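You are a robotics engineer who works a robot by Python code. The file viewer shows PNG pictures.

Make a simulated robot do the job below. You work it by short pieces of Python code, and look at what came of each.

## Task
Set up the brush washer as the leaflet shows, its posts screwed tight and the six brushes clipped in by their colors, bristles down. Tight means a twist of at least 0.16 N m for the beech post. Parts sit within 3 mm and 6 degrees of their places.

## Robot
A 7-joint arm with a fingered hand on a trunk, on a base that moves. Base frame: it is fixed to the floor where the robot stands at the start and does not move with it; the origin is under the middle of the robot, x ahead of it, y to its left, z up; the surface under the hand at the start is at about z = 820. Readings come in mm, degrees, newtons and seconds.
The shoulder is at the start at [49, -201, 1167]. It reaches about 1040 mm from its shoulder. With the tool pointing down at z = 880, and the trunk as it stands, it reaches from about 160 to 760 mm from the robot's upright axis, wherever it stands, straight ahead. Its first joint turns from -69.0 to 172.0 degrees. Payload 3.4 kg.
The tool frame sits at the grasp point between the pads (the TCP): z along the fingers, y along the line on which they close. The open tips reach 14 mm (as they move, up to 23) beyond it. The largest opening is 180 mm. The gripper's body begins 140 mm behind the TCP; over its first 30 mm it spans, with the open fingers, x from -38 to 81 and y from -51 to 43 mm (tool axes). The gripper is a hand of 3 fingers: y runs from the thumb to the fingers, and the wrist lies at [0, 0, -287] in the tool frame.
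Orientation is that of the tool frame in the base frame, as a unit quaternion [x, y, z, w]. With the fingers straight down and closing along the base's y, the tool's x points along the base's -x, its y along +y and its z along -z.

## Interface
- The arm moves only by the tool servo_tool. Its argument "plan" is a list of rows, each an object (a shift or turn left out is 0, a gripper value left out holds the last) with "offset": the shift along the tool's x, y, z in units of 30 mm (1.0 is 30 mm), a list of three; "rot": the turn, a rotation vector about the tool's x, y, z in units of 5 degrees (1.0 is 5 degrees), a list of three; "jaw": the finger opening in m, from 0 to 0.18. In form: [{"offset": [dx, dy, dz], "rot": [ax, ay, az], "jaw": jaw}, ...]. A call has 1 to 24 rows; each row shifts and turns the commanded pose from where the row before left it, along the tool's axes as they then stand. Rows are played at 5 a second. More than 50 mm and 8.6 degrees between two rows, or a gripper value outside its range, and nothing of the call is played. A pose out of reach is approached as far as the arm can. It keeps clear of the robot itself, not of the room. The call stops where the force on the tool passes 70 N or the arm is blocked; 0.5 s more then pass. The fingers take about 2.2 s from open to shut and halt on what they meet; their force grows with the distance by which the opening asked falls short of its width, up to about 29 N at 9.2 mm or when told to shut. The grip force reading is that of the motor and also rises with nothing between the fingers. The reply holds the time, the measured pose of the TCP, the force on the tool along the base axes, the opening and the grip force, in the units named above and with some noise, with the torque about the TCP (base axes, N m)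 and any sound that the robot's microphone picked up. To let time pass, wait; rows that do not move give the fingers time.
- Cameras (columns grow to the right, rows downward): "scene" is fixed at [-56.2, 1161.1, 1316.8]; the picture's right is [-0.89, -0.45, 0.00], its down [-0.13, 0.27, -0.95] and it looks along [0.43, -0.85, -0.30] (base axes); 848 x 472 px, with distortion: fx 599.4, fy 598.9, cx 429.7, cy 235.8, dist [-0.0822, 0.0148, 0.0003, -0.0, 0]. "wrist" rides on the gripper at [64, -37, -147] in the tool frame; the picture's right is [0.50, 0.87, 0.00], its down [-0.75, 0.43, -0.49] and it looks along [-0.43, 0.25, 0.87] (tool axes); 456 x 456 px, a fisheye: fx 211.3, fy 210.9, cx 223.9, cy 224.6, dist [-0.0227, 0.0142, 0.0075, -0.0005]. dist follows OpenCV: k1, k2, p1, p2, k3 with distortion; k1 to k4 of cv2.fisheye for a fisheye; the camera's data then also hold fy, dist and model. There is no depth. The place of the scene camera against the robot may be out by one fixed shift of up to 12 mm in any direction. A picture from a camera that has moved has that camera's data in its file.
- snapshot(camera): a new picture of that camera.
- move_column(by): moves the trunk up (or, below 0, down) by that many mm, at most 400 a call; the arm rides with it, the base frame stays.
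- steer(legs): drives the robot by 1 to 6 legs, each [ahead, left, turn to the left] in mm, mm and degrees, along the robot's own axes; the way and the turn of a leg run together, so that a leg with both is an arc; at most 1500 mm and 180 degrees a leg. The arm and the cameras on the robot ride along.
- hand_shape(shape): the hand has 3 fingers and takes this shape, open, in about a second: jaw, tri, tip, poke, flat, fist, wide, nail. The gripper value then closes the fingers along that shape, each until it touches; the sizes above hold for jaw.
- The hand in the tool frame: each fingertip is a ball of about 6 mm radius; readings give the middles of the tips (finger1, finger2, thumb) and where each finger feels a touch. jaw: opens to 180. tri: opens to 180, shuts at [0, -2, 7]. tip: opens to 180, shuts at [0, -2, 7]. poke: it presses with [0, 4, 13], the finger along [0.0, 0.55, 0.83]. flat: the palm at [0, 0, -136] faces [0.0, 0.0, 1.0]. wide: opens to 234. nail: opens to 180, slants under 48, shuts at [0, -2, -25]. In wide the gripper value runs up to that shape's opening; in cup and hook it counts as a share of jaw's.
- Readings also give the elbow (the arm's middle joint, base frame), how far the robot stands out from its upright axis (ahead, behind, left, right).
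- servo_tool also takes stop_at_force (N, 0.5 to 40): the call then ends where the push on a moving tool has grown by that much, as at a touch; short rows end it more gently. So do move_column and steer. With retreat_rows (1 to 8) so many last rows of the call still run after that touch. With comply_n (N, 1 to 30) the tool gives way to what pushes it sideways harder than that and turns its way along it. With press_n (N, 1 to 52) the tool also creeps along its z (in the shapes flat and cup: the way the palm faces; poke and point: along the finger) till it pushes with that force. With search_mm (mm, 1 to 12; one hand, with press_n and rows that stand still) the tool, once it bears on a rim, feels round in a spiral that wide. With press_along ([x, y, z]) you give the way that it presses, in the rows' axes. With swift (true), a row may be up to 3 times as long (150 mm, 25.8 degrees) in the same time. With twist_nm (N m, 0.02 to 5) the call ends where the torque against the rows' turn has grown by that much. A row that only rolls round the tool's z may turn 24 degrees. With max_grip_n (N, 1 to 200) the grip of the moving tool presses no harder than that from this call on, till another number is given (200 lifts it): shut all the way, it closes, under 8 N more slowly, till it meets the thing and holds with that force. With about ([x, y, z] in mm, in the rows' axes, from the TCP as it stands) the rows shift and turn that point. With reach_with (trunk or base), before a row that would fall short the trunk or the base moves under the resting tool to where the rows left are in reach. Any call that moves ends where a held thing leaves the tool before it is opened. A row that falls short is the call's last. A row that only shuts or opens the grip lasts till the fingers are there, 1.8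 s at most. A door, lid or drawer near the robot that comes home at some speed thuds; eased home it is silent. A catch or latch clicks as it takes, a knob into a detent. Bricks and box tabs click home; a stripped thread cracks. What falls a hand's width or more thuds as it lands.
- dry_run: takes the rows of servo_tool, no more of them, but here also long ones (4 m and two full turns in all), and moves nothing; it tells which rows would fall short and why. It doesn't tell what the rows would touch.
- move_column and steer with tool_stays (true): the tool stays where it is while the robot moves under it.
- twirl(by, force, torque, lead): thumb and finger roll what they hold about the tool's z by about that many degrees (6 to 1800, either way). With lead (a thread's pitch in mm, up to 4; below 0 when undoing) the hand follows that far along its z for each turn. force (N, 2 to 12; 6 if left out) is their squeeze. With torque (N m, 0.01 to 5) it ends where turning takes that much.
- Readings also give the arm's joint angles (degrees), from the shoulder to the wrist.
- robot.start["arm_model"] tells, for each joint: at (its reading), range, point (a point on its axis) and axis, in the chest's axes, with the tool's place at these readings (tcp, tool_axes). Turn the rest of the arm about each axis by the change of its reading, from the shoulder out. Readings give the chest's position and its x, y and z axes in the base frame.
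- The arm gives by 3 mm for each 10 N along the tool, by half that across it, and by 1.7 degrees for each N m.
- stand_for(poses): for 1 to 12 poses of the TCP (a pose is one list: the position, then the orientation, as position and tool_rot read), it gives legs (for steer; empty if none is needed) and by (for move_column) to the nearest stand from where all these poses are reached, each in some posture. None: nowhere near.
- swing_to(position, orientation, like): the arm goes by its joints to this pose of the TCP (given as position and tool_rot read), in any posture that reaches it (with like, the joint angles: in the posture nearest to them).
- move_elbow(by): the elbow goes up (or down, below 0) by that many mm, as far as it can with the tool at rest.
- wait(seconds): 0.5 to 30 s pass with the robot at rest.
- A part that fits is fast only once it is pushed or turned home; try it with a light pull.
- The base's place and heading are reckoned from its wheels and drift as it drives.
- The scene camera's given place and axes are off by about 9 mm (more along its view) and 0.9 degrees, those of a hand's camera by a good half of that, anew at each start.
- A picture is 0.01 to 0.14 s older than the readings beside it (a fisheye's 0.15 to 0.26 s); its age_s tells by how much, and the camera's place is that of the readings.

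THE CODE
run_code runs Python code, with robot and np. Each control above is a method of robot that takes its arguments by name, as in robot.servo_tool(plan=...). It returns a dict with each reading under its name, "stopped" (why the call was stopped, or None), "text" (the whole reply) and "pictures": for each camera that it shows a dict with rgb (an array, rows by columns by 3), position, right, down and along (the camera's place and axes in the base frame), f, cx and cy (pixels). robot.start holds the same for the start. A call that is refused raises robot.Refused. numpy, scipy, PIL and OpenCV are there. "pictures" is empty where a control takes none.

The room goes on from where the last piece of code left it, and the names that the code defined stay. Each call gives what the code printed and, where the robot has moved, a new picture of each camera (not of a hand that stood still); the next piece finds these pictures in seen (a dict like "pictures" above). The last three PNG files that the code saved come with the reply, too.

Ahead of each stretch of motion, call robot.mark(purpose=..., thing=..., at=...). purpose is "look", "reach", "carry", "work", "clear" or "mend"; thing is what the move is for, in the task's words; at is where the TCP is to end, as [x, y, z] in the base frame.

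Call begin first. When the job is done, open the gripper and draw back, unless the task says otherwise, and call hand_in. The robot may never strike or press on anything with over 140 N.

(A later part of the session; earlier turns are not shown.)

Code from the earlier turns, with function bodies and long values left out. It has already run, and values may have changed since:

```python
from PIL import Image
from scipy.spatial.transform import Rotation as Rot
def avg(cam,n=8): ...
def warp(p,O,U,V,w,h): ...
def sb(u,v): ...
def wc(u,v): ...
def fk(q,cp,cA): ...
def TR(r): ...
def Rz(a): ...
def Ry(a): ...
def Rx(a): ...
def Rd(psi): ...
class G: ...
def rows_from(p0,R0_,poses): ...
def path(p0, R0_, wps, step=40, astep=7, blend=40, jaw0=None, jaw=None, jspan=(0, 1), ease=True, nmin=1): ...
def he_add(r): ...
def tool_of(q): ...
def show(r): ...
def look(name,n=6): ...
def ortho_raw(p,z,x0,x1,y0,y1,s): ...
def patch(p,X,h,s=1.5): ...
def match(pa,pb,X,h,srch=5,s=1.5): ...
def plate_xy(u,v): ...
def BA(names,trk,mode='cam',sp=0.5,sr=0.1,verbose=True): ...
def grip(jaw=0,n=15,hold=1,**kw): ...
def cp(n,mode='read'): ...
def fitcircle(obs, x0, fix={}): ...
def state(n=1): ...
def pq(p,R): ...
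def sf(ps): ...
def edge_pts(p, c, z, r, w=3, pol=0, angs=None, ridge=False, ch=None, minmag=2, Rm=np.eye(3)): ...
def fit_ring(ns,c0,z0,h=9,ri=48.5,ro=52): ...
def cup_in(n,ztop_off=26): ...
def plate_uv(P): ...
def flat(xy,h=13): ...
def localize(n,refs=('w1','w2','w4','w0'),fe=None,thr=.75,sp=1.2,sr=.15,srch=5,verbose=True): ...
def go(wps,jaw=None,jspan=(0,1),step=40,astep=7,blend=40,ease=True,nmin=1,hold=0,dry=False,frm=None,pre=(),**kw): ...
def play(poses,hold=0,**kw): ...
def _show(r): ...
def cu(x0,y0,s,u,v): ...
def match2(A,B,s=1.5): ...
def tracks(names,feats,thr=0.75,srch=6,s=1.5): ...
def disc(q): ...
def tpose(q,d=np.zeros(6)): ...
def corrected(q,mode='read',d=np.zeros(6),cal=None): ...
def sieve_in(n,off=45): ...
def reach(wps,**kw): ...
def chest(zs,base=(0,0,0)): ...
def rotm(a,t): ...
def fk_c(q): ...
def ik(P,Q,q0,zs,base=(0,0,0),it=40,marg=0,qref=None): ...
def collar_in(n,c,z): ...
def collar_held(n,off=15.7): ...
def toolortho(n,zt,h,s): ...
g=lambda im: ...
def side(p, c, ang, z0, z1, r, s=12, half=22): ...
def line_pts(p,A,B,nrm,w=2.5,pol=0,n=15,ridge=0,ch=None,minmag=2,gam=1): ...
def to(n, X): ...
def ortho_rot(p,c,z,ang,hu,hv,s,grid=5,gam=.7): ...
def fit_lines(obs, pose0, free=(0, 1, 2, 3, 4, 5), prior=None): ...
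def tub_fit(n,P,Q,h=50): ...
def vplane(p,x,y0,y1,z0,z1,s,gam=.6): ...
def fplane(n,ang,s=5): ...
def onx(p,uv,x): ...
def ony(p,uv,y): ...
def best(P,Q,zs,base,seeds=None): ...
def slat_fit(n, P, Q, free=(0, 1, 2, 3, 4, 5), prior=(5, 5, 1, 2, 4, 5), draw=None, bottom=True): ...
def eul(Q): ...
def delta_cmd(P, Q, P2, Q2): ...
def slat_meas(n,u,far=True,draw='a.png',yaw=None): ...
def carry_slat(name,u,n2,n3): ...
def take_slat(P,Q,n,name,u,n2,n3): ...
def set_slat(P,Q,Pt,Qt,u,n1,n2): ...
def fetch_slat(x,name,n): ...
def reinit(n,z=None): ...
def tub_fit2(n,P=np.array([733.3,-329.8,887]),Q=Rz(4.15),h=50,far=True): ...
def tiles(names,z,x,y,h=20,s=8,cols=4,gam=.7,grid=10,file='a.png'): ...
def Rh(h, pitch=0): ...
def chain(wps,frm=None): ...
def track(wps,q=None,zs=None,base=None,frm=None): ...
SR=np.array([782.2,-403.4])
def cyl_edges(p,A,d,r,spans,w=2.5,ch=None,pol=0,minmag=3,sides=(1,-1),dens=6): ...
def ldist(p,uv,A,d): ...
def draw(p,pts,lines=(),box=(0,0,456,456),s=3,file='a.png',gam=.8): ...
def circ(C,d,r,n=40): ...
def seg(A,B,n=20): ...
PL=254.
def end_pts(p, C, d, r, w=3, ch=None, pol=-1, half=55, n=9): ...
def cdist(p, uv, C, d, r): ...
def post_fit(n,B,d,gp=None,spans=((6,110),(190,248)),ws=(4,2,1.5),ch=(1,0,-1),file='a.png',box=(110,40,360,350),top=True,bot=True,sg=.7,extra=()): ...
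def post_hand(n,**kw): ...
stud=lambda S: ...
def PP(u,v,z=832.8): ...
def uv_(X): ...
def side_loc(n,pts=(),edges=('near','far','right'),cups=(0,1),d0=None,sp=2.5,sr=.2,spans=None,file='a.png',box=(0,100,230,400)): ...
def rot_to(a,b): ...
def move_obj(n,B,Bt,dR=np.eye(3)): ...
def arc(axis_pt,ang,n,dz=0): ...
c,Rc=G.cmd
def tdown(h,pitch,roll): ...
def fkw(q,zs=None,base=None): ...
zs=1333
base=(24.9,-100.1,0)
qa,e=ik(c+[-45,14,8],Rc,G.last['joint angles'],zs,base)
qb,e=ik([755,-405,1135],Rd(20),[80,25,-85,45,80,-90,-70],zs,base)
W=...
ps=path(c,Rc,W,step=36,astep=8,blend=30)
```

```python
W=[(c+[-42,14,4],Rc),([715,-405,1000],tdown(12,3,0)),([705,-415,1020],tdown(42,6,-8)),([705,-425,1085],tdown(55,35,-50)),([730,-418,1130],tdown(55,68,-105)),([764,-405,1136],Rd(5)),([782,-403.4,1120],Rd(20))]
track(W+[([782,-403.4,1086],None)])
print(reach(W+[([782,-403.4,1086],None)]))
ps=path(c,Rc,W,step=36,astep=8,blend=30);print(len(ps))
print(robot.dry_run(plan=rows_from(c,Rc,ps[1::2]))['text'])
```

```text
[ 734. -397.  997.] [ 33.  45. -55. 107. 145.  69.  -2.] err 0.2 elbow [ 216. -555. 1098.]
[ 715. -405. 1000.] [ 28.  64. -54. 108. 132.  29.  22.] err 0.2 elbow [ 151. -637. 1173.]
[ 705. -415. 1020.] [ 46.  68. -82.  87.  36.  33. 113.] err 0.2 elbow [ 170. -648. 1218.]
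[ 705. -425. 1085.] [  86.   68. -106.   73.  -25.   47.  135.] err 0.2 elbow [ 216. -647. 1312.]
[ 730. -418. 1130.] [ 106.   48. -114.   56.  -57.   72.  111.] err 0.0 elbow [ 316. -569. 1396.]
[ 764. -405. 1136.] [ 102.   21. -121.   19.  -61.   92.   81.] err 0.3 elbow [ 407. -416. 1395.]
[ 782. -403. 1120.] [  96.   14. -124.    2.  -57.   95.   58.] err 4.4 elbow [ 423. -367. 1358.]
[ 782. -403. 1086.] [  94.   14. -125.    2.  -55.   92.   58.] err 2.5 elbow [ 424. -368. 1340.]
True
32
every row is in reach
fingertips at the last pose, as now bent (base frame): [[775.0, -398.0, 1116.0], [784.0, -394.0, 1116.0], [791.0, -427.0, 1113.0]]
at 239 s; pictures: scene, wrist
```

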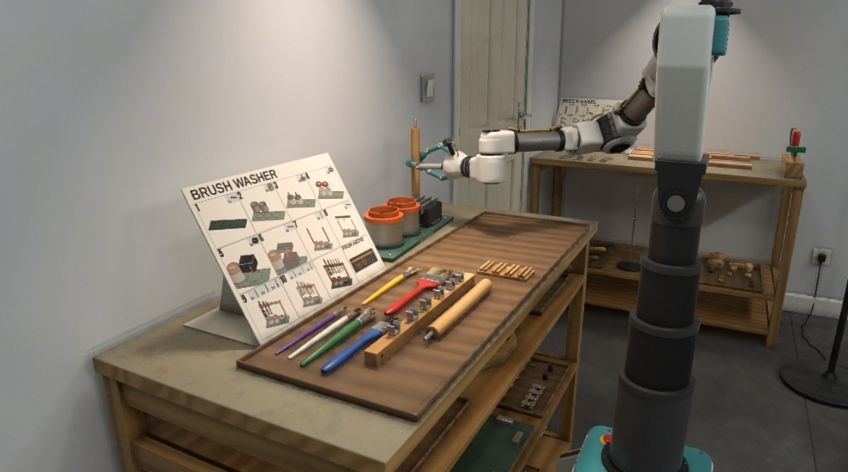

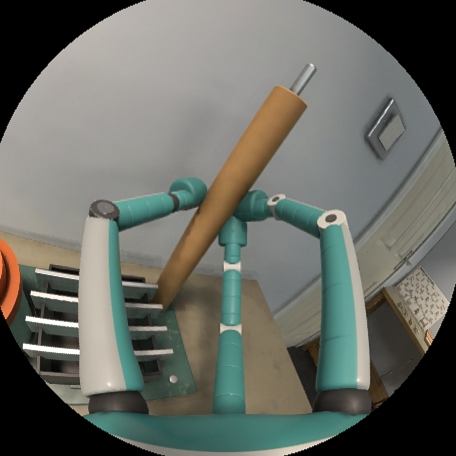

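```python
def around(S,h,dist,z): return np.array([S[0]-dist*np.cos(np.radians(h)),S[1]-dist*np.sin(np.radians(h)),z])
W=[(c+[-32,11,2],Rc),(around(SR,15,48,1000),tdown(15,3,0)),(around(SR,50,52,1020),tdown(52,4,0)),(around(SR,50,62,1085),tdown(58,32,-40)),(around(SR,30,55,1130),tdown(55,66,-100)),([764,-406,1136],Rd(0)),([782,-403.4,1120],Rd(20))]
track(W+[([782,-403.4,1086],None)])
print(reach(W+[([782,-403.4,1086],None)]))
ps=path(c,Rc,W,step=36,astep=8,blend=30);print(len(ps))
print('max x of hand',max((P_+R_@v)[0] for P_,R_,_ in ps for v in [[64,-37,-147],[65,37,-55],[-65,37,-55],[0,-75,-55]]))
```

```text
[ 744. -400.  995.] [ 33.  44. -54. 105. 146.  68.  -1.] err 0.0 elbow [ 220. -552. 1098.]
[ 736. -416. 1000.] [ 28.  62. -51. 103. 127.  22.  27.] err 0.2 elbow [ 155. -632. 1166.]
[ 749. -443. 1020.] [ 59.  55. -98.  53.  26.  60. 139.] err 0.2 elbow [ 253. -600. 1203.]
[ 742. -451. 1085.] [  85.   60. -110.   56.  -13.   57.  134.] err 0.1 elbow [ 260. -621. 1305.]
[ 735. -431. 1130.] [ 108.   48. -121.   55.  -50.   69.  112.] err 0.1 elbow [ 312. -571. 1403.]
[ 764. -406. 1136.] [ 103.   21. -128.   20.  -54.   91.   85.] err 0.2 elbow [ 407. -416. 1399.]
[ 782. -403. 1120.] [  97.   14. -132.    2.  -49.   94.   58.] err 4.3 elbow [ 423. -370. 1355.]
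[ 782. -403. 1086.] [  94.   14. -133.    2.  -47.   92.   58.] err 2.4 elbow [ 424. -370. 1337.]
True
33
max x of hand 830.6596740098496
at 239 s; pictures: scene, wrist
```

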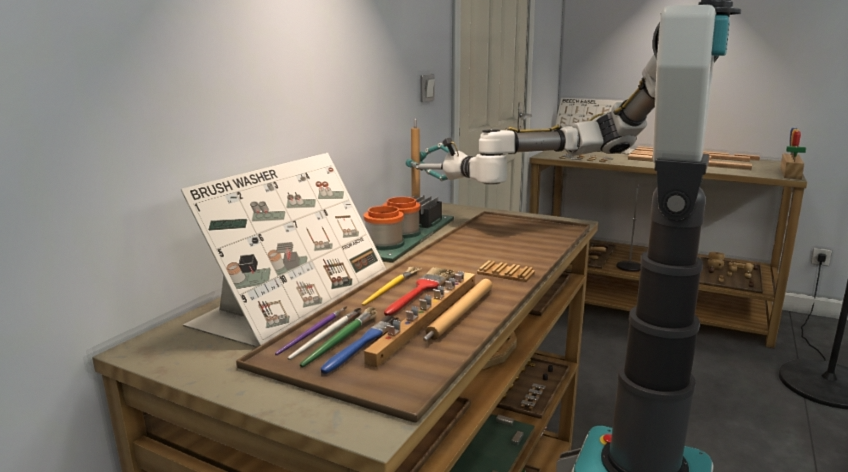

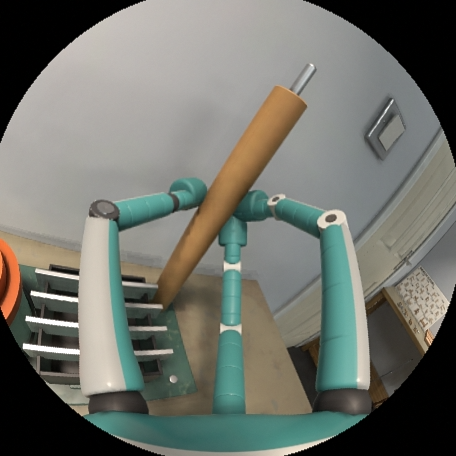

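```python
robot.mark(purpose='clear',thing='first beech post',at=[749,-443,1020])
r=robot.hand_shape(shape='tip');show(r);G.cmd=TR(G.last);G.jaw=.18
c,Rc=G.cmd
W1=[(c+[-32,11,6],Rc),(around(SR,15,48,1006),tdown(15,3,0)),(around(SR,50,52,1022),tdown(52,4,0))]
if reach(W1):
    robot.mark(purpose='reach',thing='first beech post',at=[782,-403,1087])
    r=go(W1,jaw=70,jspan=(0,.8),step=30,astep=7.5,blend=25)
    look('w76',4)
```

```text
t 239.9 p [ 776.7 -412.8  991.6] z [ 0.938 -0.342 -0.06 ] y [-0.343 -0.939 -0.001] F [0.5, -0.1, -0.3] T [0.02, -0.02, -0.07] open 177.9 gf 0.2 stop None
   q [36.1, 42.6, -54.1, 99.2, 146.2, 64.1, -1.5] tips [[82.1, 46.3, 8.0], [-80.8, 46.8, 7.4], [-0.2, -92.5, 8.5]] {}
t 243.5 p [ 749.1 -442.5 1022.4] z [ 0.613  0.787 -0.076] y [ 0.789 -0.615 -0.002] F [-0.4, 0.4, -0.7] T [-0.03, 0.0, -0.04] open 70.6 gf 0.1 stop None
   q [58.7, 56.7, -95.1, 56.4, 23.3, 57.5, 139.5] tips [[36.1, 21.6, 7.2], [-36.1, 21.3, 7.4], [0.6, -40.0, 7.2]] {}
   err [0.3 0.7 0.4] [-0.19  0.33  0.07]
w76 [ 749.2 -444.2 1023. ]
at 244 s; pictures: scene, wrist
```

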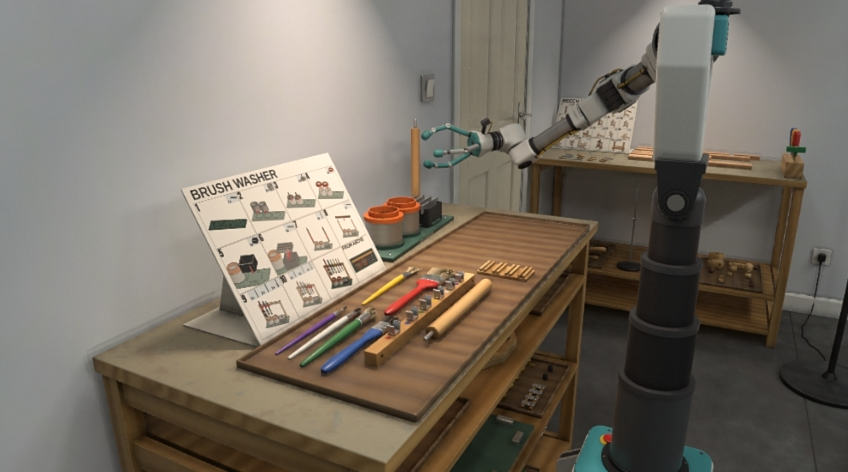

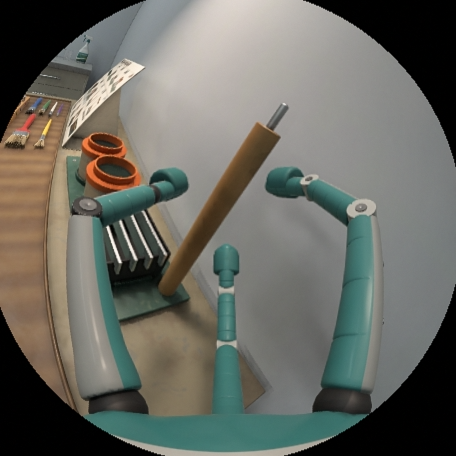

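```python
qa=np.array(G.last['joint angles']);zs=G.last['chest position'][2]
HP=np.array([[0,0,14],[42,24,14],[-42,24,14],[0,-48,14],[65,37,-55],[-65,37,-55],[0,-75,-55],[80,-46,-147],[0,0,-140],[0,0,-70]],float)
def clear(P_,R_,S=SR,top=1122):
    X=P_+HP@R_.T;dz=np.maximum(X[:,2]-top,0);return 866-X[:,0].max(),np.sqrt(((X[:,:2]-S)**2).sum(1)+dz**2).min()-12.5,X[:,2].min()
for tp,psi in [([755,-405,1140],20),([720,-420,1130],-30),([700,-430,1110],-90),([650,-430,1100],-90),([700,-430,1110],-135)]:
    qb,e=ik(tp,Rd(psi),[80,35,-90,60,80,-90,-50-psi],zs,base);print(tp,psi,qb.round(),round(e,1))
    L=[fkw(qa+(qb-qa)*f) for f in np.linspace(0,1,21)];cl=np.array([clear(a[0],a[1]) for a in L]);print('   ',cl.min(0).round(),[a[0].round().tolist() for a in L[::4]])
```

```text
[755, -405, 1140] 20 [  95.   29.  -83.   53.   88. -100.  -86.] 0.2
    [-115.   -6.  969.] [[746.0, -439.0, 1029.0], [888.0, -500.0, 1066.0], [950.0, -548.0, 1079.0], [940.0, -543.0, 1073.0], [870.0, -483.0, 1083.0], [755.0, -405.0, 1140.0]]
[720, -420, 1130] -30 [  93.   37.  -82.   67.   89. -100.  -30.] 0.0
    [-96.  -6. 969.] [[746.0, -439.0, 1029.0], [877.0, -496.0, 1067.0], [932.0, -539.0, 1076.0], [916.0, -532.0, 1068.0], [840.0, -478.0, 1075.0], [720.0, -420.0, 1130.0]]
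[700, -430, 1110] -90 [ 91.  42. -82.  74.  89. -99.  33.] 0.0
    [-89.   7. 969.] [[746.0, -439.0, 1029.0], [870.0, -494.0, 1064.0], [920.0, -535.0, 1069.0], [901.0, -528.0, 1057.0], [821.0, -479.0, 1060.0], [700.0, -430.0, 1110.0]]
[650, -430, 1100] -90 [ 90.  50. -81.  89.  90. -98.  39.] 0.0
    [-67.   2. 969.] [[746.0, -439.0, 1029.0], [859.0, -487.0, 1065.0], [900.0, -519.0, 1068.0], [871.0, -506.0, 1053.0], [781.0, -461.0, 1055.0], [650.0, -430.0, 1100.0]]
[700, -430, 1110] -135 [ 91.  42. -82.  74.  89. -99.  78.] 0.0
    [-90.   7. 969.] [[746.0, -439.0, 1029.0], [870.0, -494.0, 1064.0], [920.0, -535.0, 1069.0], [901.0, -528.0, 1057.0], [821.0, -479.0, 1060.0], [700.0, -430.0, 1110.0]]
at 244 s; pictures: none, as the robot has not moved
```

```python
c,Rc=G.cmd
side_loc('w76',d0=[0,1,1,0,0,0],spans={'far':(0,.04),'right':(.3,1),'near':(.1,1)},file=None)
Bs,ds=post_fit('w76',np.r_[SR,838],[0,0,1],spans=((6,248),),file='a.png')
print('top',Bs+ds*PL)
for dx in (0,4,8,12,16):
    W=[(around(SR,50,62,1085),tdown(58,32,-40)),(around(SR,30,55,1130),tdown(55,66,-100)),([764,-406,1136],Rd(5)),([782+dx,-403.4,1120],Rd(30)),([782+dx,-403.4,1084],None)]
    print(dx,reach(W))
q=track(W[:3]+[([782,-403.4,1086],Rd(30))])
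for z_ in (1300,1320,1340,1360): print(z_,ik([782,-403.4,1086],Rd(30),q,z_,base,it=100))
```

```text
w76 D [ 1.23  3.71 -2.36  0.16 -0.13 -0.11] 23 58 med 0.23 pts []
w76 B [ 782.36 -400.55  837.38] d [-0.0049 -0.009   0.9999] res 0.17 75 9 9 in hand [-178.85    2.08   63.36] [ 0.9967 -0.0012 -0.0817]
top [ 781.10984888 -402.84563576 1091.36775481]
0 True
would fall short: row 13 (row 13: joint 3, 4 at its end (1 is at the shoulder); short by 9.0 mm and 7.0 degrees; another posture of the arm reaches the last pose; with reach_with the robot looks for a place from which the rows are in reach)
4 False
would fall short: row 13, 14 (row 13: joint 3 at its end (1 is at the shoulder); short by 15.0 mm and 10.0 degrees; another posture of the arm reaches the last pose; with reach_with the robot looks for a place from which the rows are in reach)
8 False
would fall short: row 13, 14 (row 13: joint 3, 4 at its end (1 is at the shoulder); short by 17.0 mm and 10.0 degrees; the last pose is in reach with the trunk moved by -250.0 mm; with reach_with the robot looks for a place from which the rows are in reach)
12 False
would fall short: row 13, 14 (row 13: joint 3 at its end (1 is at the shoulder); short by 23.0 mm and 14.0 degrees; no clear posture reaches the last pose from here; it does with the base 100.0 mm ahead and 0.0 to the left; it does with the tool turned by [-4.0, -14.0, 0.0] degrees about the base axes; with reach_with the robot looks for a place from which the rows are in reach)
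16 False
[ 742. -451. 1085.] [  84.   60. -107.   56.  -15.   57.  135.] err 0.1 elbow [ 260. -621. 1301.]
[ 735. -431. 1130.] [ 107.   49. -119.   54.  -51.   70.  112.] err 0.1 elbow [ 312. -572. 1398.]
[ 764. -406. 1136.] [ 103.   21. -126.   20.  -57.   91.   80.] err 0.2 elbow [ 407. -416. 1397.]
[ 782. -403. 1086.] [  94.   14. -127.    2.  -53.   92.   48.] err 2.5 elbow [ 424. -369. 1339.]
1300 (array([  96.57052601,   13.61872181, -134.50352094,    2.13758679,
        -46.63458688,   94.27568988,   47.88085937]), np.float64(4.173231554936337))
1320 (array([  94.91680304,   13.61008426, -132.2918281 ,    2.        ,
        -48.51133325,   92.96672697,   47.85944048]), np.float64(2.9828051413343823))
1340 (array([  93.31622058,   13.63396361, -130.79953223,    2.        ,
        -49.67477104,   91.54738923,   47.87869197]), np.float64(2.1720858410683745))
1360 (array([  91.7220603 ,   13.64472955, -129.94269824,    2.        ,
        -50.20118217,   90.06793099,   47.88762824]), np.float64(1.743047991735608))
at 244 s; pictures: scene, wrist, a.png
```

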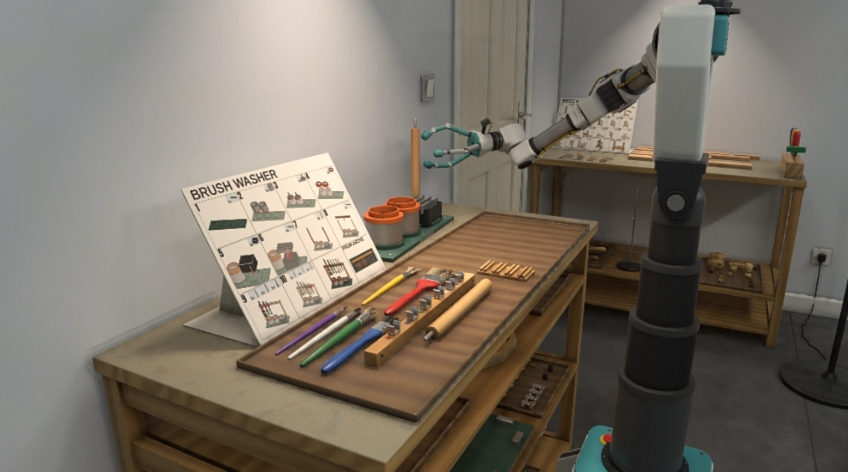

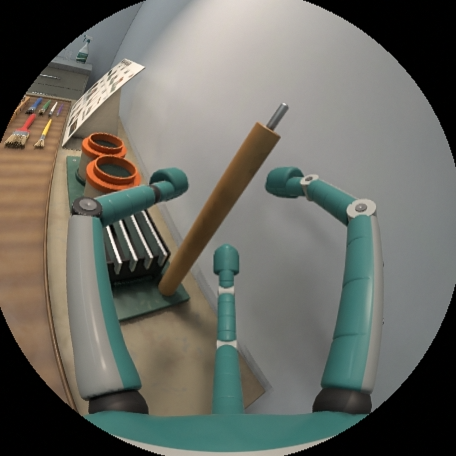

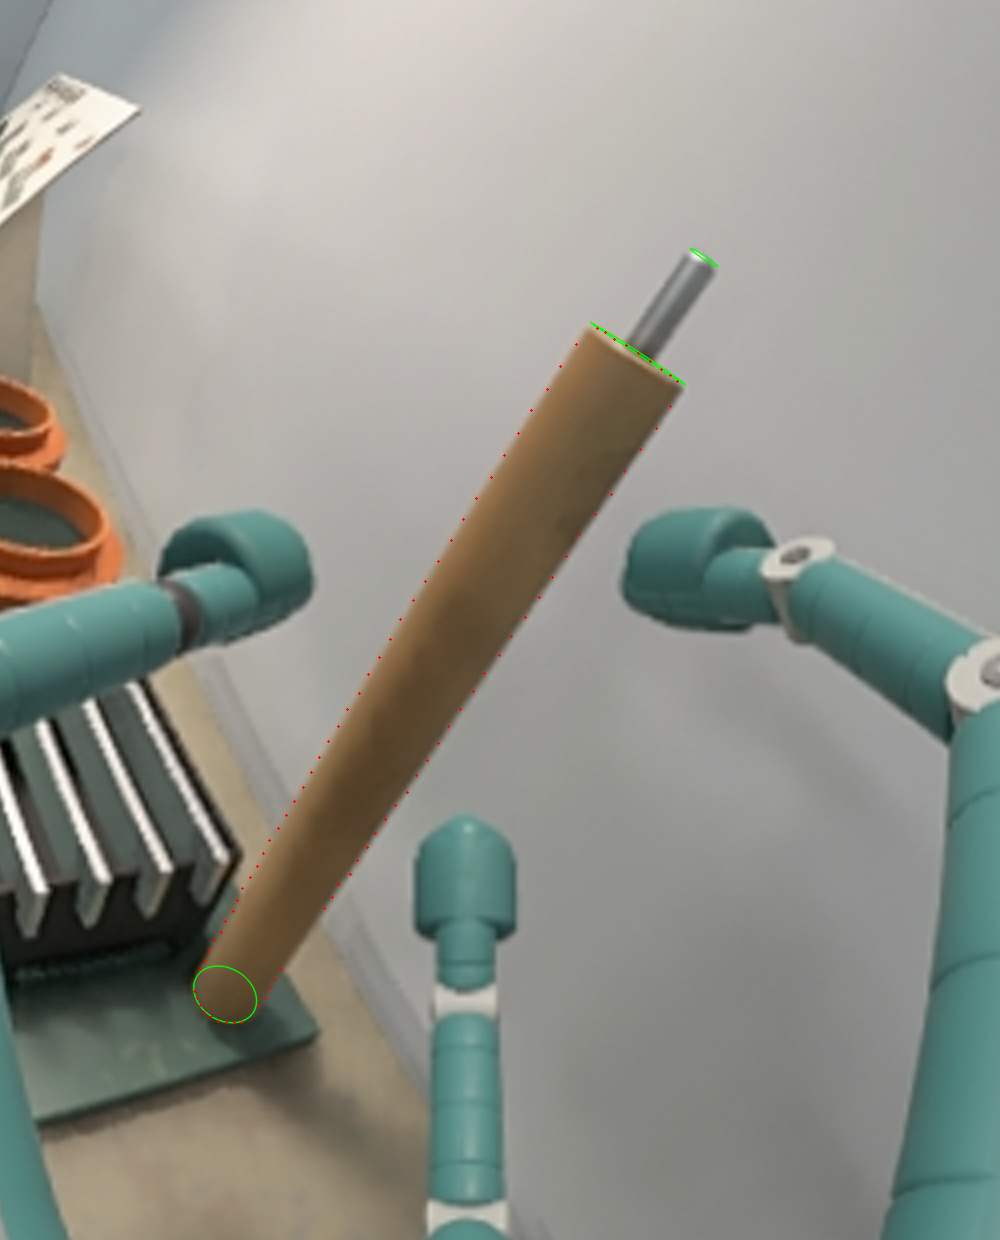

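```python
W=[(around(SR,50,62,1085),tdown(58,32,-40)),(around(SR,30,55,1130),tdown(55,66,-100)),([764,-406,1134],Rd(5)),([782,-403.4,1118],Rd(30)),([782,-403.4,1084],None)]
for z_ in (1250,1210,1180,1150):
    q=qa.copy()
    for zz in np.linspace(zs,z_,8): q,e=ik(c,Rc,q,zz,base)
    print(z_,q.round());track(W,q=q,zs=z_)
```

```text
1250 [ 66.  64. -94.  67.  20.  53. 145.]
[ 742. -451. 1085.] [  93.   63. -105.   60.  -23.   61.  145.] err 0.1 elbow [ 254. -632. 1248.]
[ 735. -431. 1130.] [ 113.   48. -113.   53.  -55.   79.  115.] err 0.1 elbow [ 316. -570. 1342.]
[ 764. -406. 1134.] [ 109.   19. -122.   13.  -61.  100.   78.] err 0.3 elbow [ 415. -399. 1344.]
[ 782. -403. 1118.] [ 105.   14. -130.    2.  -53.  100.   48.] err 6.8 elbow [ 427. -369. 1315.]
[ 782. -403. 1084.] [ 102.   14. -131.    2.  -51.   98.   48.] err 2.3 elbow [ 430. -369. 1297.]
1210 [ 70.  68. -93.  73.  17.  50. 149.]
[ 742. -451. 1085.] [  98.   65. -103.   62.  -27.   63.  150.] err 0.1 elbow [ 254. -638. 1219.]
[ 735. -431. 1130.] [ 117.   48. -110.   52.  -57.   84.  117.] err 0.1 elbow [ 321. -570. 1313.]
[ 764. -406. 1134.] [ 113.   18. -119.   12.  -64.  104.   77.] err 0.3 elbow [ 420. -396. 1322.]
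[ 782. -403. 1118.] [ 110.   14. -126.    2.  -57.  104.   48.] err 6.6 elbow [ 433. -368. 1297.]
[ 782. -403. 1084.] [ 107.   14. -126.    2.  -57.  102.   48.] err 0.7 elbow [ 437. -368. 1280.]
1180 [ 74.  71. -92.  76.  15.  48. 152.]
[ 742. -451. 1085.] [ 102.   66. -101.   63.  -30.   65.  154.] err 0.1 elbow [ 256. -641. 1197.]
[ 735. -431. 1130.] [ 120.   48. -107.   51.  -59.   87.  118.] err 0.1 elbow [ 327. -569. 1291.]
[ 764. -406. 1134.] [ 116.   17. -117.    9.  -67.  107.   75.] err 0.3 elbow [ 427. -386. 1304.]
[ 782. -403. 1118.] [ 114.   14. -125.    2.  -59.  106.   47.] err 7.3 elbow [ 437. -367. 1283.]
[ 782. -403. 1084.] [ 111.   14. -125.    2.  -58.  104.   48.] err 0.3 elbow [ 441. -368. 1266.]
1150 [ 78.  73. -92.  79.  12.  47. 156.]
[ 742. -451. 1085.] [105.  67. -98.  63. -32.  67. 157.] err 0.1 elbow [ 260. -643. 1173.]
[ 735. -431. 1130.] [ 123.   48. -105.   50.  -60.   91.  119.] err 0.1 elbow [ 334. -566. 1270.]
[ 764. -406. 1134.] [ 119.   14. -116.    2.  -69.  111.   72.] err 0.8 elbow [ 436. -367. 1282.]
[ 782. -403. 1118.] [ 118.   14. -126.    2.  -58.  108.   47.] err 8.7 elbow [ 441. -367. 1269.]
[ 782. -403. 1084.] [ 115.   14. -126.    2.  -58.  107.   47.] err 0.6 elbow [ 446. -368. 1252.]
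at 244 s; pictures: none, as the robot has not moved
```

```python
import time
def sim(W,q,frm=None,zs_=None,base_=None,step=38,astep=8,blend=30,S=SR):
    p_,R_=G.cmd if frm is None else frm
    ps=path(p_,R_,W,step=step,astep=astep,blend=blend);qs=[np.array(q,float)];me=0
    for a in ps:
        q,e=ik(a[0],a[1],qs[-1],zs if zs_ is None else zs_,base if base_ is None else base_,it=12);me=max(me,e);qs.append(q)
    return ps,np.array(qs),me
def jpath(qlist,n=4):
    out=[]
    for a,b in zip(qlist[:-1],qlist[1:]):
        for f in np.linspace(0,1,n+1)[1:]: out.append(fkw(a+(b-a)*f)[:2])
    return out
rng=np.random.default_rng(0);t0=time.time();res_=[]
qb,e=ik([740,-410,1138],Rd(-20),[80,35,-90,60,80,-90,-30],zs,base)
while time.time()-t0<100:
    P1=np.array([rng.uniform(600,740),rng.uniform(-520,-350),rng.uniform(1020,1120)]);h1=rng.uniform(-15,45);p1=rng.uniform(-20,30)
    P2=np.array([rng.uniform(620,745),rng.uniform(-500,-340),rng.uniform(1050,1140)]);h2=rng.uniform(-25,40);p2=rng.uniform(25,65)
    W=[(P1,tdown(h1,p1,-25)),(P2,tdown(h2,p2,-100-h2*-0.3)),([745,-408,1138],Rd(-10))]
    ps,qs,me=sim(W,qa)
    if qs[-1][5]<0 and me<1.5:
        cl=np.array([clear(a[0],a[1]) for a in ps]).min(0)
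        res_.append((np.abs(np.diff(qs,axis=0)).max(1).sum(),len(ps),np.abs(np.diff(qs,axis=0)).max(),cl.round(),P1.round(),round(h1),round(p1),P2.round(),round(h2),round(p2),qs[-1].round()))
res_.sort(key=lambda a:a[0]);print(len(res_))
for a in res_[:14]: print(*a)
```

```text
387
219.75797615588385 25 17.678119475819678 [ 51.  -2. 965.] [ 727. -448. 1022.] 35 14 [ 700. -399. 1117.] 11 25 [ 99.  31. -92.  58.  95. -96. -54.]
223.87872685746453 25 32.34781933859639 [ 51.  -9. 967.] [ 710. -364. 1046.] 27 6 [ 703. -408. 1097.] 13 29 [  88.   30.  -69.   57.   77. -106.  -55.]
227.39453327762587 24 26.231499602755548 [ 51.  -5. 968.] [ 663. -453. 1043.] 30 12 [ 711. -487. 1082.] 9 42 [  88.   30.  -68.   57.   77. -106.  -55.]
227.44583413684802 25 27.04794016122827 [ 51.  -4. 970.] [ 708. -351. 1078.] 29 -1 [ 652. -399. 1068.] 20 43 [  87.   29.  -65.   57.   75. -107.  -55.]
229.61943409742912 24 17.983368824117562 [ 51. -10. 967.] [ 693. -372. 1030.] 31 20 [ 706. -398. 1096.] 15 39 [ 99.  31. -93.  58.  96. -96. -54.]
231.47706707164176 25 22.226103773700906 [ 51. -12. 973.] [ 678. -487. 1076.] 30 20 [ 636. -487. 1054.] 6 31 [100.  31. -94.  58.  96. -95. -54.]
232.53488652700707 23 26.935189060068666 [ 51. -10. 966.] [ 650. -355. 1033.] 36 8 [ 687. -415. 1066.] 25 41 [ 96.  31. -87.  58.  91. -98. -54.]
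235.21371774882152 24 19.39574843588342 [ 51.  -6. 967.] [ 720. -478. 1034.] 25 16 [ 641. -437. 1132.] 11 48 [ 95.  31. -85.  58.  90. -99. -54.]
235.31535576368077 24 17.746082884424553 [ 51.  -8. 967.] [ 720. -414. 1039.] 26 18 [ 629. -439. 1079.] 12 51 [ 95.  31. -84.  58.  89. -99. -54.]
236.0863270357516 25 20.331990428391244 [ 51.  -7. 970.] [ 631. -381. 1053.] 39 19 [ 635. -493. 1121.] 4 28 [  89.   30.  -70.   57.   79. -105.  -54.]
237.8688765147566 26 13.537989027533165 [ 51.  -2. 972.] [ 702. -476. 1069.] 32 15 [ 723. -413. 1109.] -1 33 [ 104.   31. -102.   57.  103.  -92.  -55.]
238.02632769727168 25 15.0604843652305 [ 51.  -2. 966.] [ 683. -368. 1022.] 34 21 [ 701. -407. 1136.] 1 41 [100.  31. -95.  57.  97. -95. -54.]
239.61544323137045 25 28.871774766586874 [ 51. -11. 967.] [ 694. -366. 1035.] 26 18 [ 653. -475. 1050.] -1 49 [  89.   30.  -71.   57.   79. -105.  -54.]
239.62347909195597 26 36.65512260586574 [ 51.  -5. 966.] [ 683. -377. 1036.] 24 6 [ 715. -460. 1080.] 4 43 [  86.   29.  -63.   57.   73. -108.  -55.]
at 244 s; pictures: none, as the robot has not moved
```

```python
W=[([705,-462,1055],tdown(30,17,-25)),([680,-440,1125],tdown(5,38,-90)),([740,-410,1150],Rd(-25)),([781,-403.4,1142],Rd(10)),([782,-403.4,1118],Rd(20))]
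ps,qs,me=sim(W,qa);print(me,len(ps));print(qs[::3].round());print(np.array([clear(a[0],a[1]) for a in ps]).round().T)
print(reach(W+[([788,-403.4,1086],None)]))
```

```text
0.28939701038813653 29
[[ 59.  57. -95.  56.  23.  58. 140.]
 [ 54.  71. -86.  85.  25.  28. 122.]
 [ 49.  79. -75. 105.  29.   0. 102.]
 [ 74.  81. -93. 116.  39. -22.  79.]
 [ 81.  78. -93. 123.  37. -45.  65.]
 [ 92.  71. -93. 115.  67. -56.  29.]
 [ 99.  58. -92.  97.  88. -72.  -1.]
 [101.  41. -94.  73.  97. -89. -26.]
 [100.  28. -94.  52.  97. -96. -55.]
 [ 98.  20. -94.  35.  95. -96. -86.]]
[[ 9.400e+01  1.060e+02  1.170e+02  1.280e+02  1.360e+02  1.400e+02
   1.430e+02  1.460e+02  1.480e+02  1.510e+02  1.530e+02  1.550e+02
   1.500e+02  1.400e+02  1.300e+02  1.210e+02  1.120e+02  1.040e+02
   9.200e+01  7.800e+01  6.600e+01  5.500e+01  4.600e+01  4.000e+01
   3.400e+01  3.000e+01  2.900e+01  3.300e+01  3.600e+01]
 [ 3.100e+01  3.700e+01  4.400e+01  5.200e+01  5.600e+01  5.400e+01
   5.300e+01  5.400e+01  5.600e+01  5.900e+01  6.300e+01  6.700e+01
   6.800e+01  6.700e+01  6.400e+01  5.300e+01  4.200e+01  3.200e+01
   2.300e+01  1.400e+01  8.000e+00  3.000e+00  5.000e+00  1.200e+01
   8.000e+00 -1.000e+00 -1.000e+01 -1.200e+01 -1.200e+01]
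 [ 9.700e+02  9.860e+02  1.002e+03  1.017e+03  1.029e+03  1.037e+03
   1.041e+03  1.046e+03  1.052e+03  1.059e+03  1.067e+03  1.075e+03
   1.081e+03  1.086e+03  1.091e+03  1.096e+03  1.102e+03  1.108e+03
   1.114e+03  1.121e+03  1.127e+03  1.133e+03  1.135e+03  1.133e+03
   1.131e+03  1.129e+03  1.123e+03  1.111e+03  1.104e+03]]
True
at 244 s; pictures: scene, wrist
```

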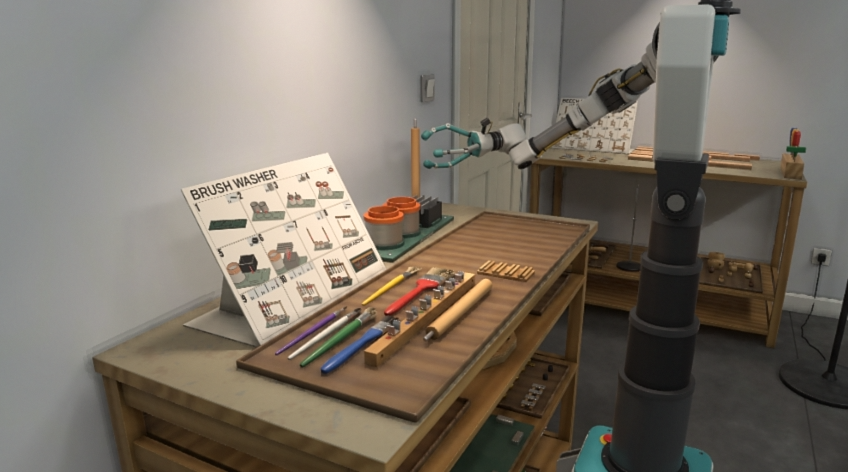

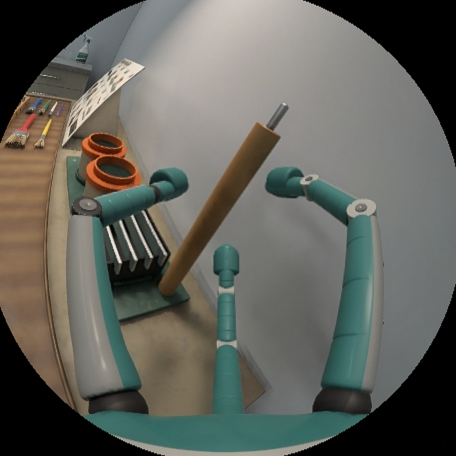

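```python
r=go(W,jaw=44,jspan=(.1,.7),step=38,astep=8,blend=30,hold=1)
look('w77',6);localize('w77')
tiles(['w77'],1091.5,782,-403,h=40,s=10,cols=1,grid=5)
```

```text
t 250.7 p [ 783.4 -404.1 1117.7] z [ 0.  0. -1.] y [-0.344  0.939  0.   ] F [0.7, -0.8, -0.8] T [-0.02, 0.01, 0.01] open 42.5 gf 0.0 stop None
   q [99.0, 20.8, -96.3, 38.2, 97.1, -94.3, -92.9] tips [[25.5, 14.4, 7.2], [-25.1, 14.0, 8.1], [-0.3, -28.8, 7.8]] {}
   err [ 1.4 -0.7 -0.3] [0.   0.   0.15]
w77 [ 783.  -404.3 1117.8]
loc w77 25 D [ 0.31  1.4   0.73  0.06 -0.    0.1 ] med 0.17
at 251 s; pictures: scene, wrist, a.png
```

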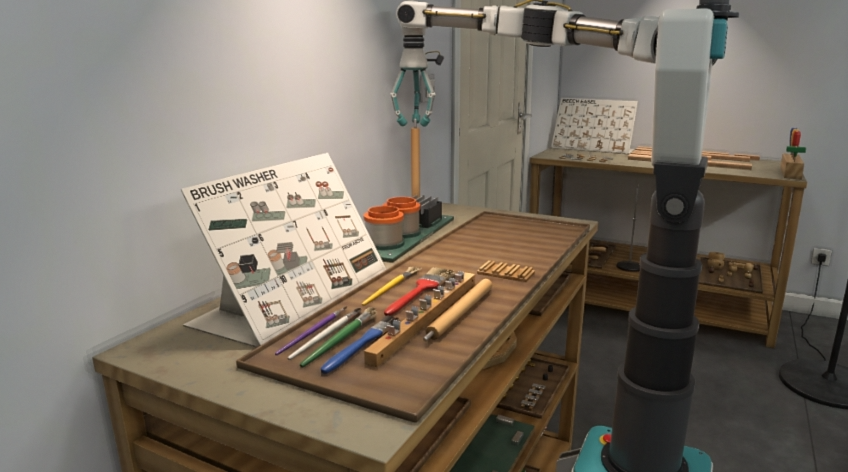

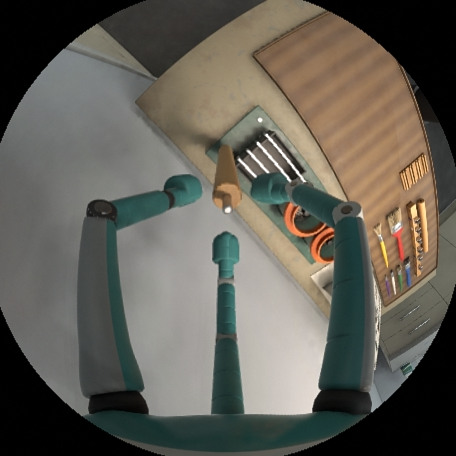

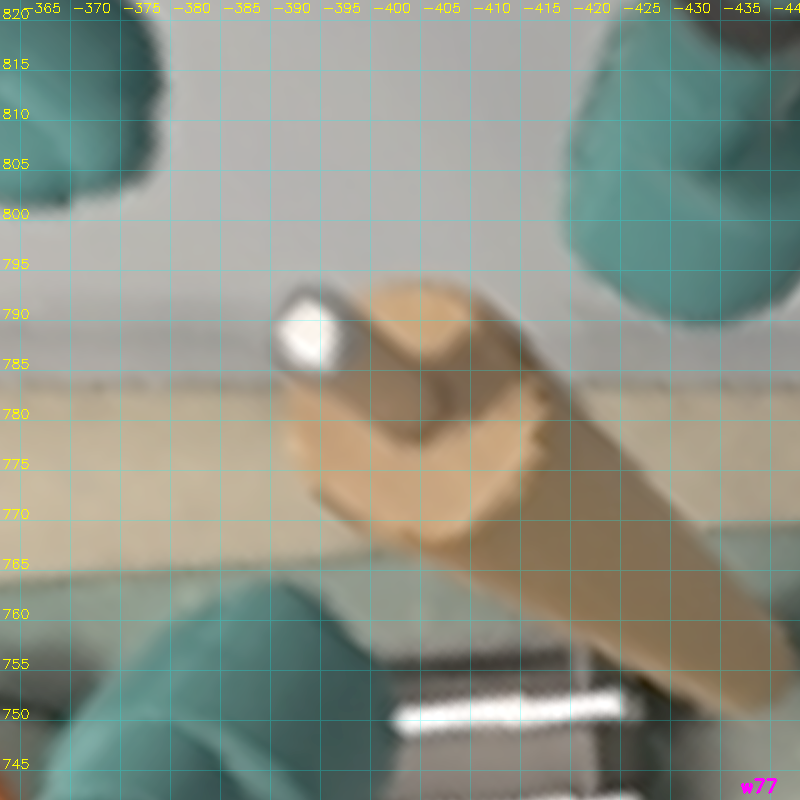

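```python
t=to('w77',[781.3,-404.1,1086]);print(t,cp('w77')['P'])
r=go([(t+[0,0,16],None),(t,None)],step=7,blend=0,stop_at_force=4)
look('w78',6);localize('w78')
tiles(['w78'],1091.5,782,-403,h=40,s=10,cols=1,grid=5);print(cp('w78')['P'])
```

```text
[ 779.61621272 -404.30752894 1085.62642762] [ 783.68378728 -403.19247106 1118.37357238]
t 253.2 p [ 779.4 -402.4 1086.7] z [-0.002  0.002 -1.   ] y [-0.344  0.939  0.002] F [0.3, 0.5, -0.4] T [0.06, 0.02, 0.01] open 42.5 gf 0.0 stop None
   q [97.0, 23.2, -97.8, 43.2, 97.6, -91.0, -90.6] tips [[25.5, 14.4, 7.2], [-25.1, 14.0, 8.1], [-0.3, -28.8, 7.8]] {}
   err [-0.2  1.9  1.1] [0.09 0.13 0.15]
w78 [ 778.8 -403.4 1086.1]
loc w78 21 D [ 0.87 -0.07  0.82 -0.06 -0.05  0.11] med 0.11
[ 780.13484613 -403.37242814 1087.11534708]
at 253 s; pictures: scene, wrist, a.png
```

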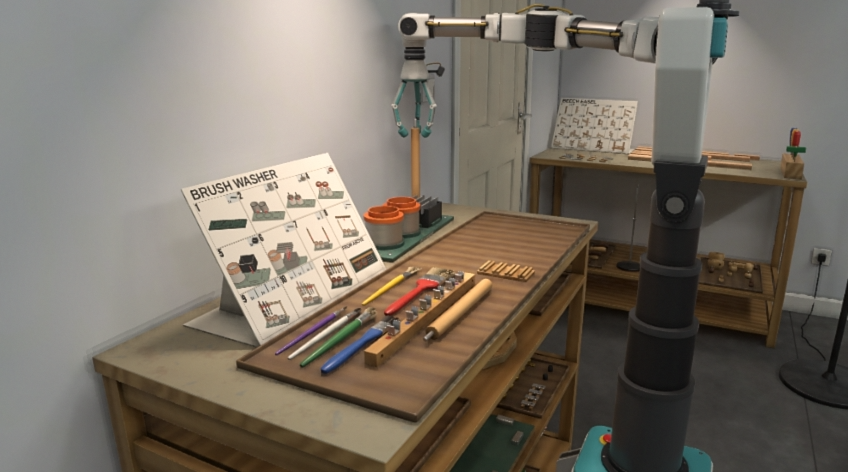

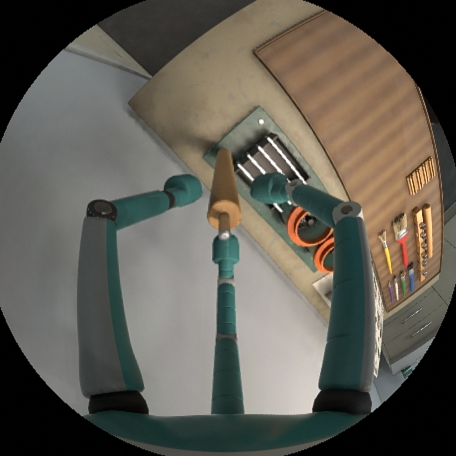

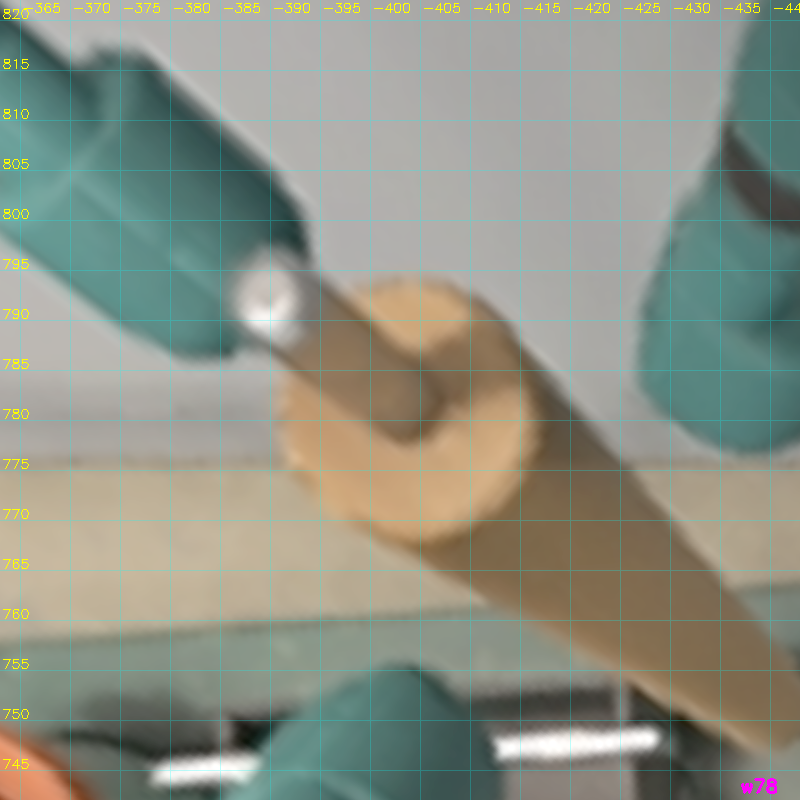

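```python
SA=avg('scene',12)
robot.mark(purpose='work',thing='first beech post',at=[781,-403.5,1082])
r=robot.twirl(by=360,force=7,torque=.22,lead=1.25);print(r['text']);show(r);G.cmd=TR(r)
look('w79',6);localize('w79')
tiles(['w78','w79'],1091.5,782,-403,h=30,s=10,cols=2,grid=5)
```

```text
time_s: 284.1
position: [780.6, -403.9, 1084.3]
tool_rot: [-0.024, 1.0, -0.002, -0.01]
force: [0.2, 0.4, -0.2]
mean force: [0.11, -0.29, -0.34]
wrist_torque: [0.03, 0.01, 0.01]
opening: 29.8
gripper_force: 0.0
shape: tip
fingertips: [[18.1, 9.5, 6.2], [-16.8, 10.6, 6.4], [0.2, -21.2, 7.1]]
joint angles: [85.6, 17.8, -61.4, 36.0, 64.8, -102.7, -78.3]
elbow: [417.5, -392.9, 1316.5]
trunk travel left (down, up): [-435.0, 107.0]
robot x, y, heading: [24.9, -100.1, 0.0]
stands out: [825.0, 276.0, 265.0, 376.0]
chest position: [28.7, -106.2, 1332.2]
chest axes: [[0.9999, -0.0011, -0.0102], [0.0011, 1.0, 0.0038], [0.0102, -0.0038, 0.9999]]
fingers rolled: 360.0
strokes: 5
t 284.1 p [ 780.6 -403.9 1084.3] z [-0.02  -0.004 -1.   ] y [-0.048  0.999 -0.004] F [0.2, 0.4, -0.2] T [0.03, 0.01, 0.01] open 29.8 gf 0.0 stop None
   q [85.6, 17.8, -61.4, 36.0, 64.8, -102.7, -78.3] tips [[18.1, 9.5, 6.2], [-16.8, 10.6, 6.4], [0.2, -21.2, 7.1]] {'mean force': [0.11, -0.29, -0.34], 'fingers rolled': 360.0, 'strokes': 5}
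w79 [ 780.9 -403.  1085.2]
loc w79 22 D [ 0.92  1.07  0.5  -0.02 -0.09  0.08] med 0.17
at 284 s; pictures: scene, wrist, a.png
```

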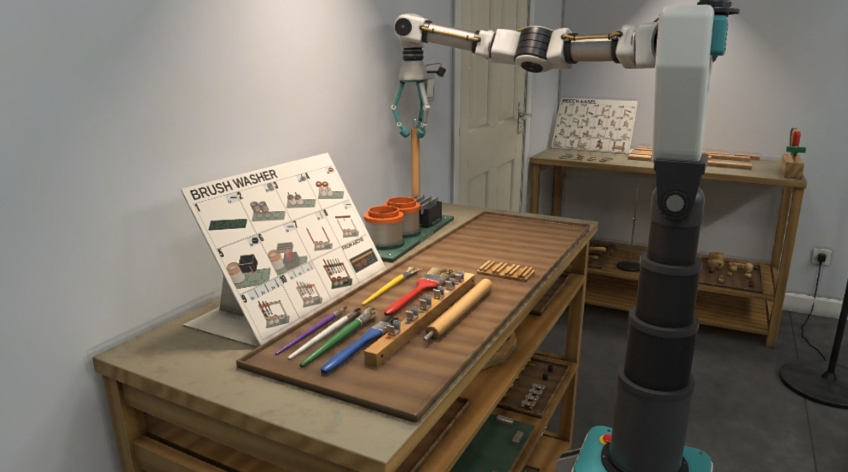

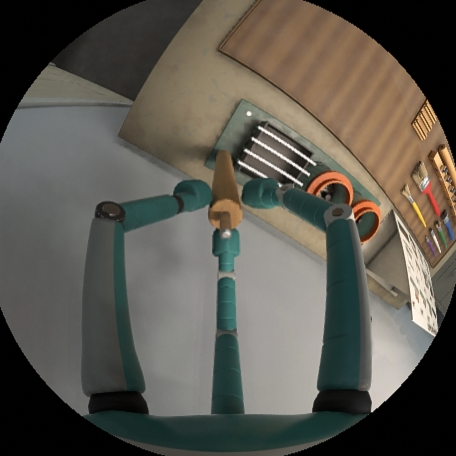

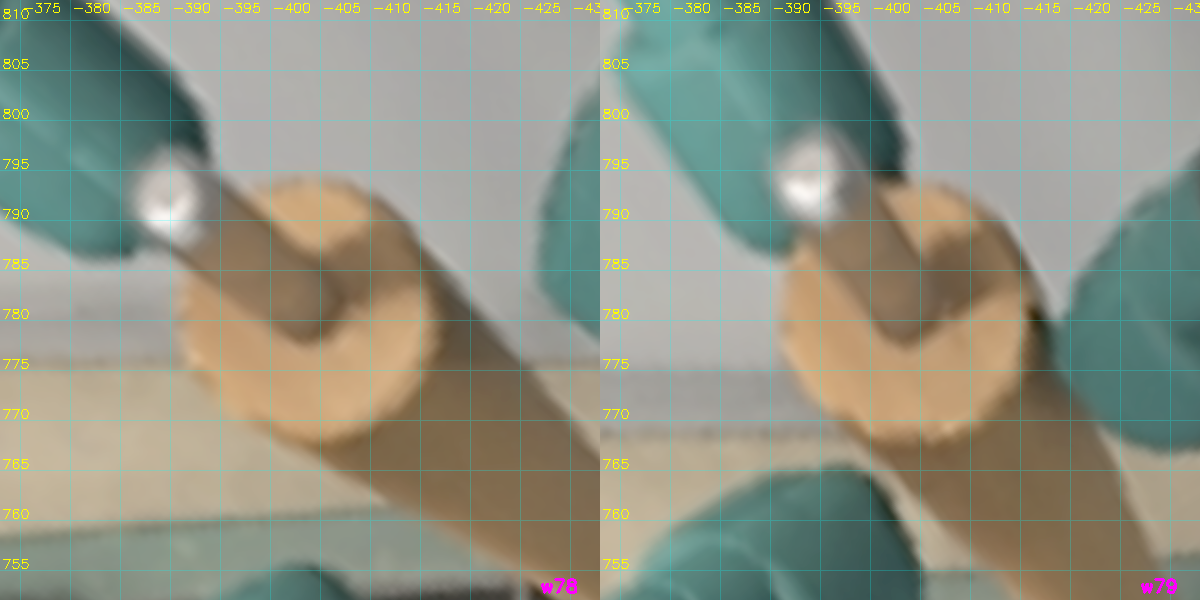

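```python
SB=avg('scene',12)
ims=[np.array(Image.fromarray(s_['rgb'][105:150,395:435]).resize((640,720),Image.BICUBIC)) for s_ in(SA,SB)]
Image.fromarray(np.hstack(ims)).save('a.png')
for s_ in(SA,SB):
    a=s_['rgb'].astype(float);pr=(a[...,0]-a[...,2])[120:136,413:418].mean(1);print(pr.round())
```

```text
[ 7.  5.  5.  5.  5.  6. 14. 32. 56. 74. 83. 84. 85. 85. 86. 87.]
[ 9.  7.  5.  4.  3.  3.  6. 18. 38. 57. 64. 62. 58. 55. 55. 59.]
at 284 s; pictures: a.png
```

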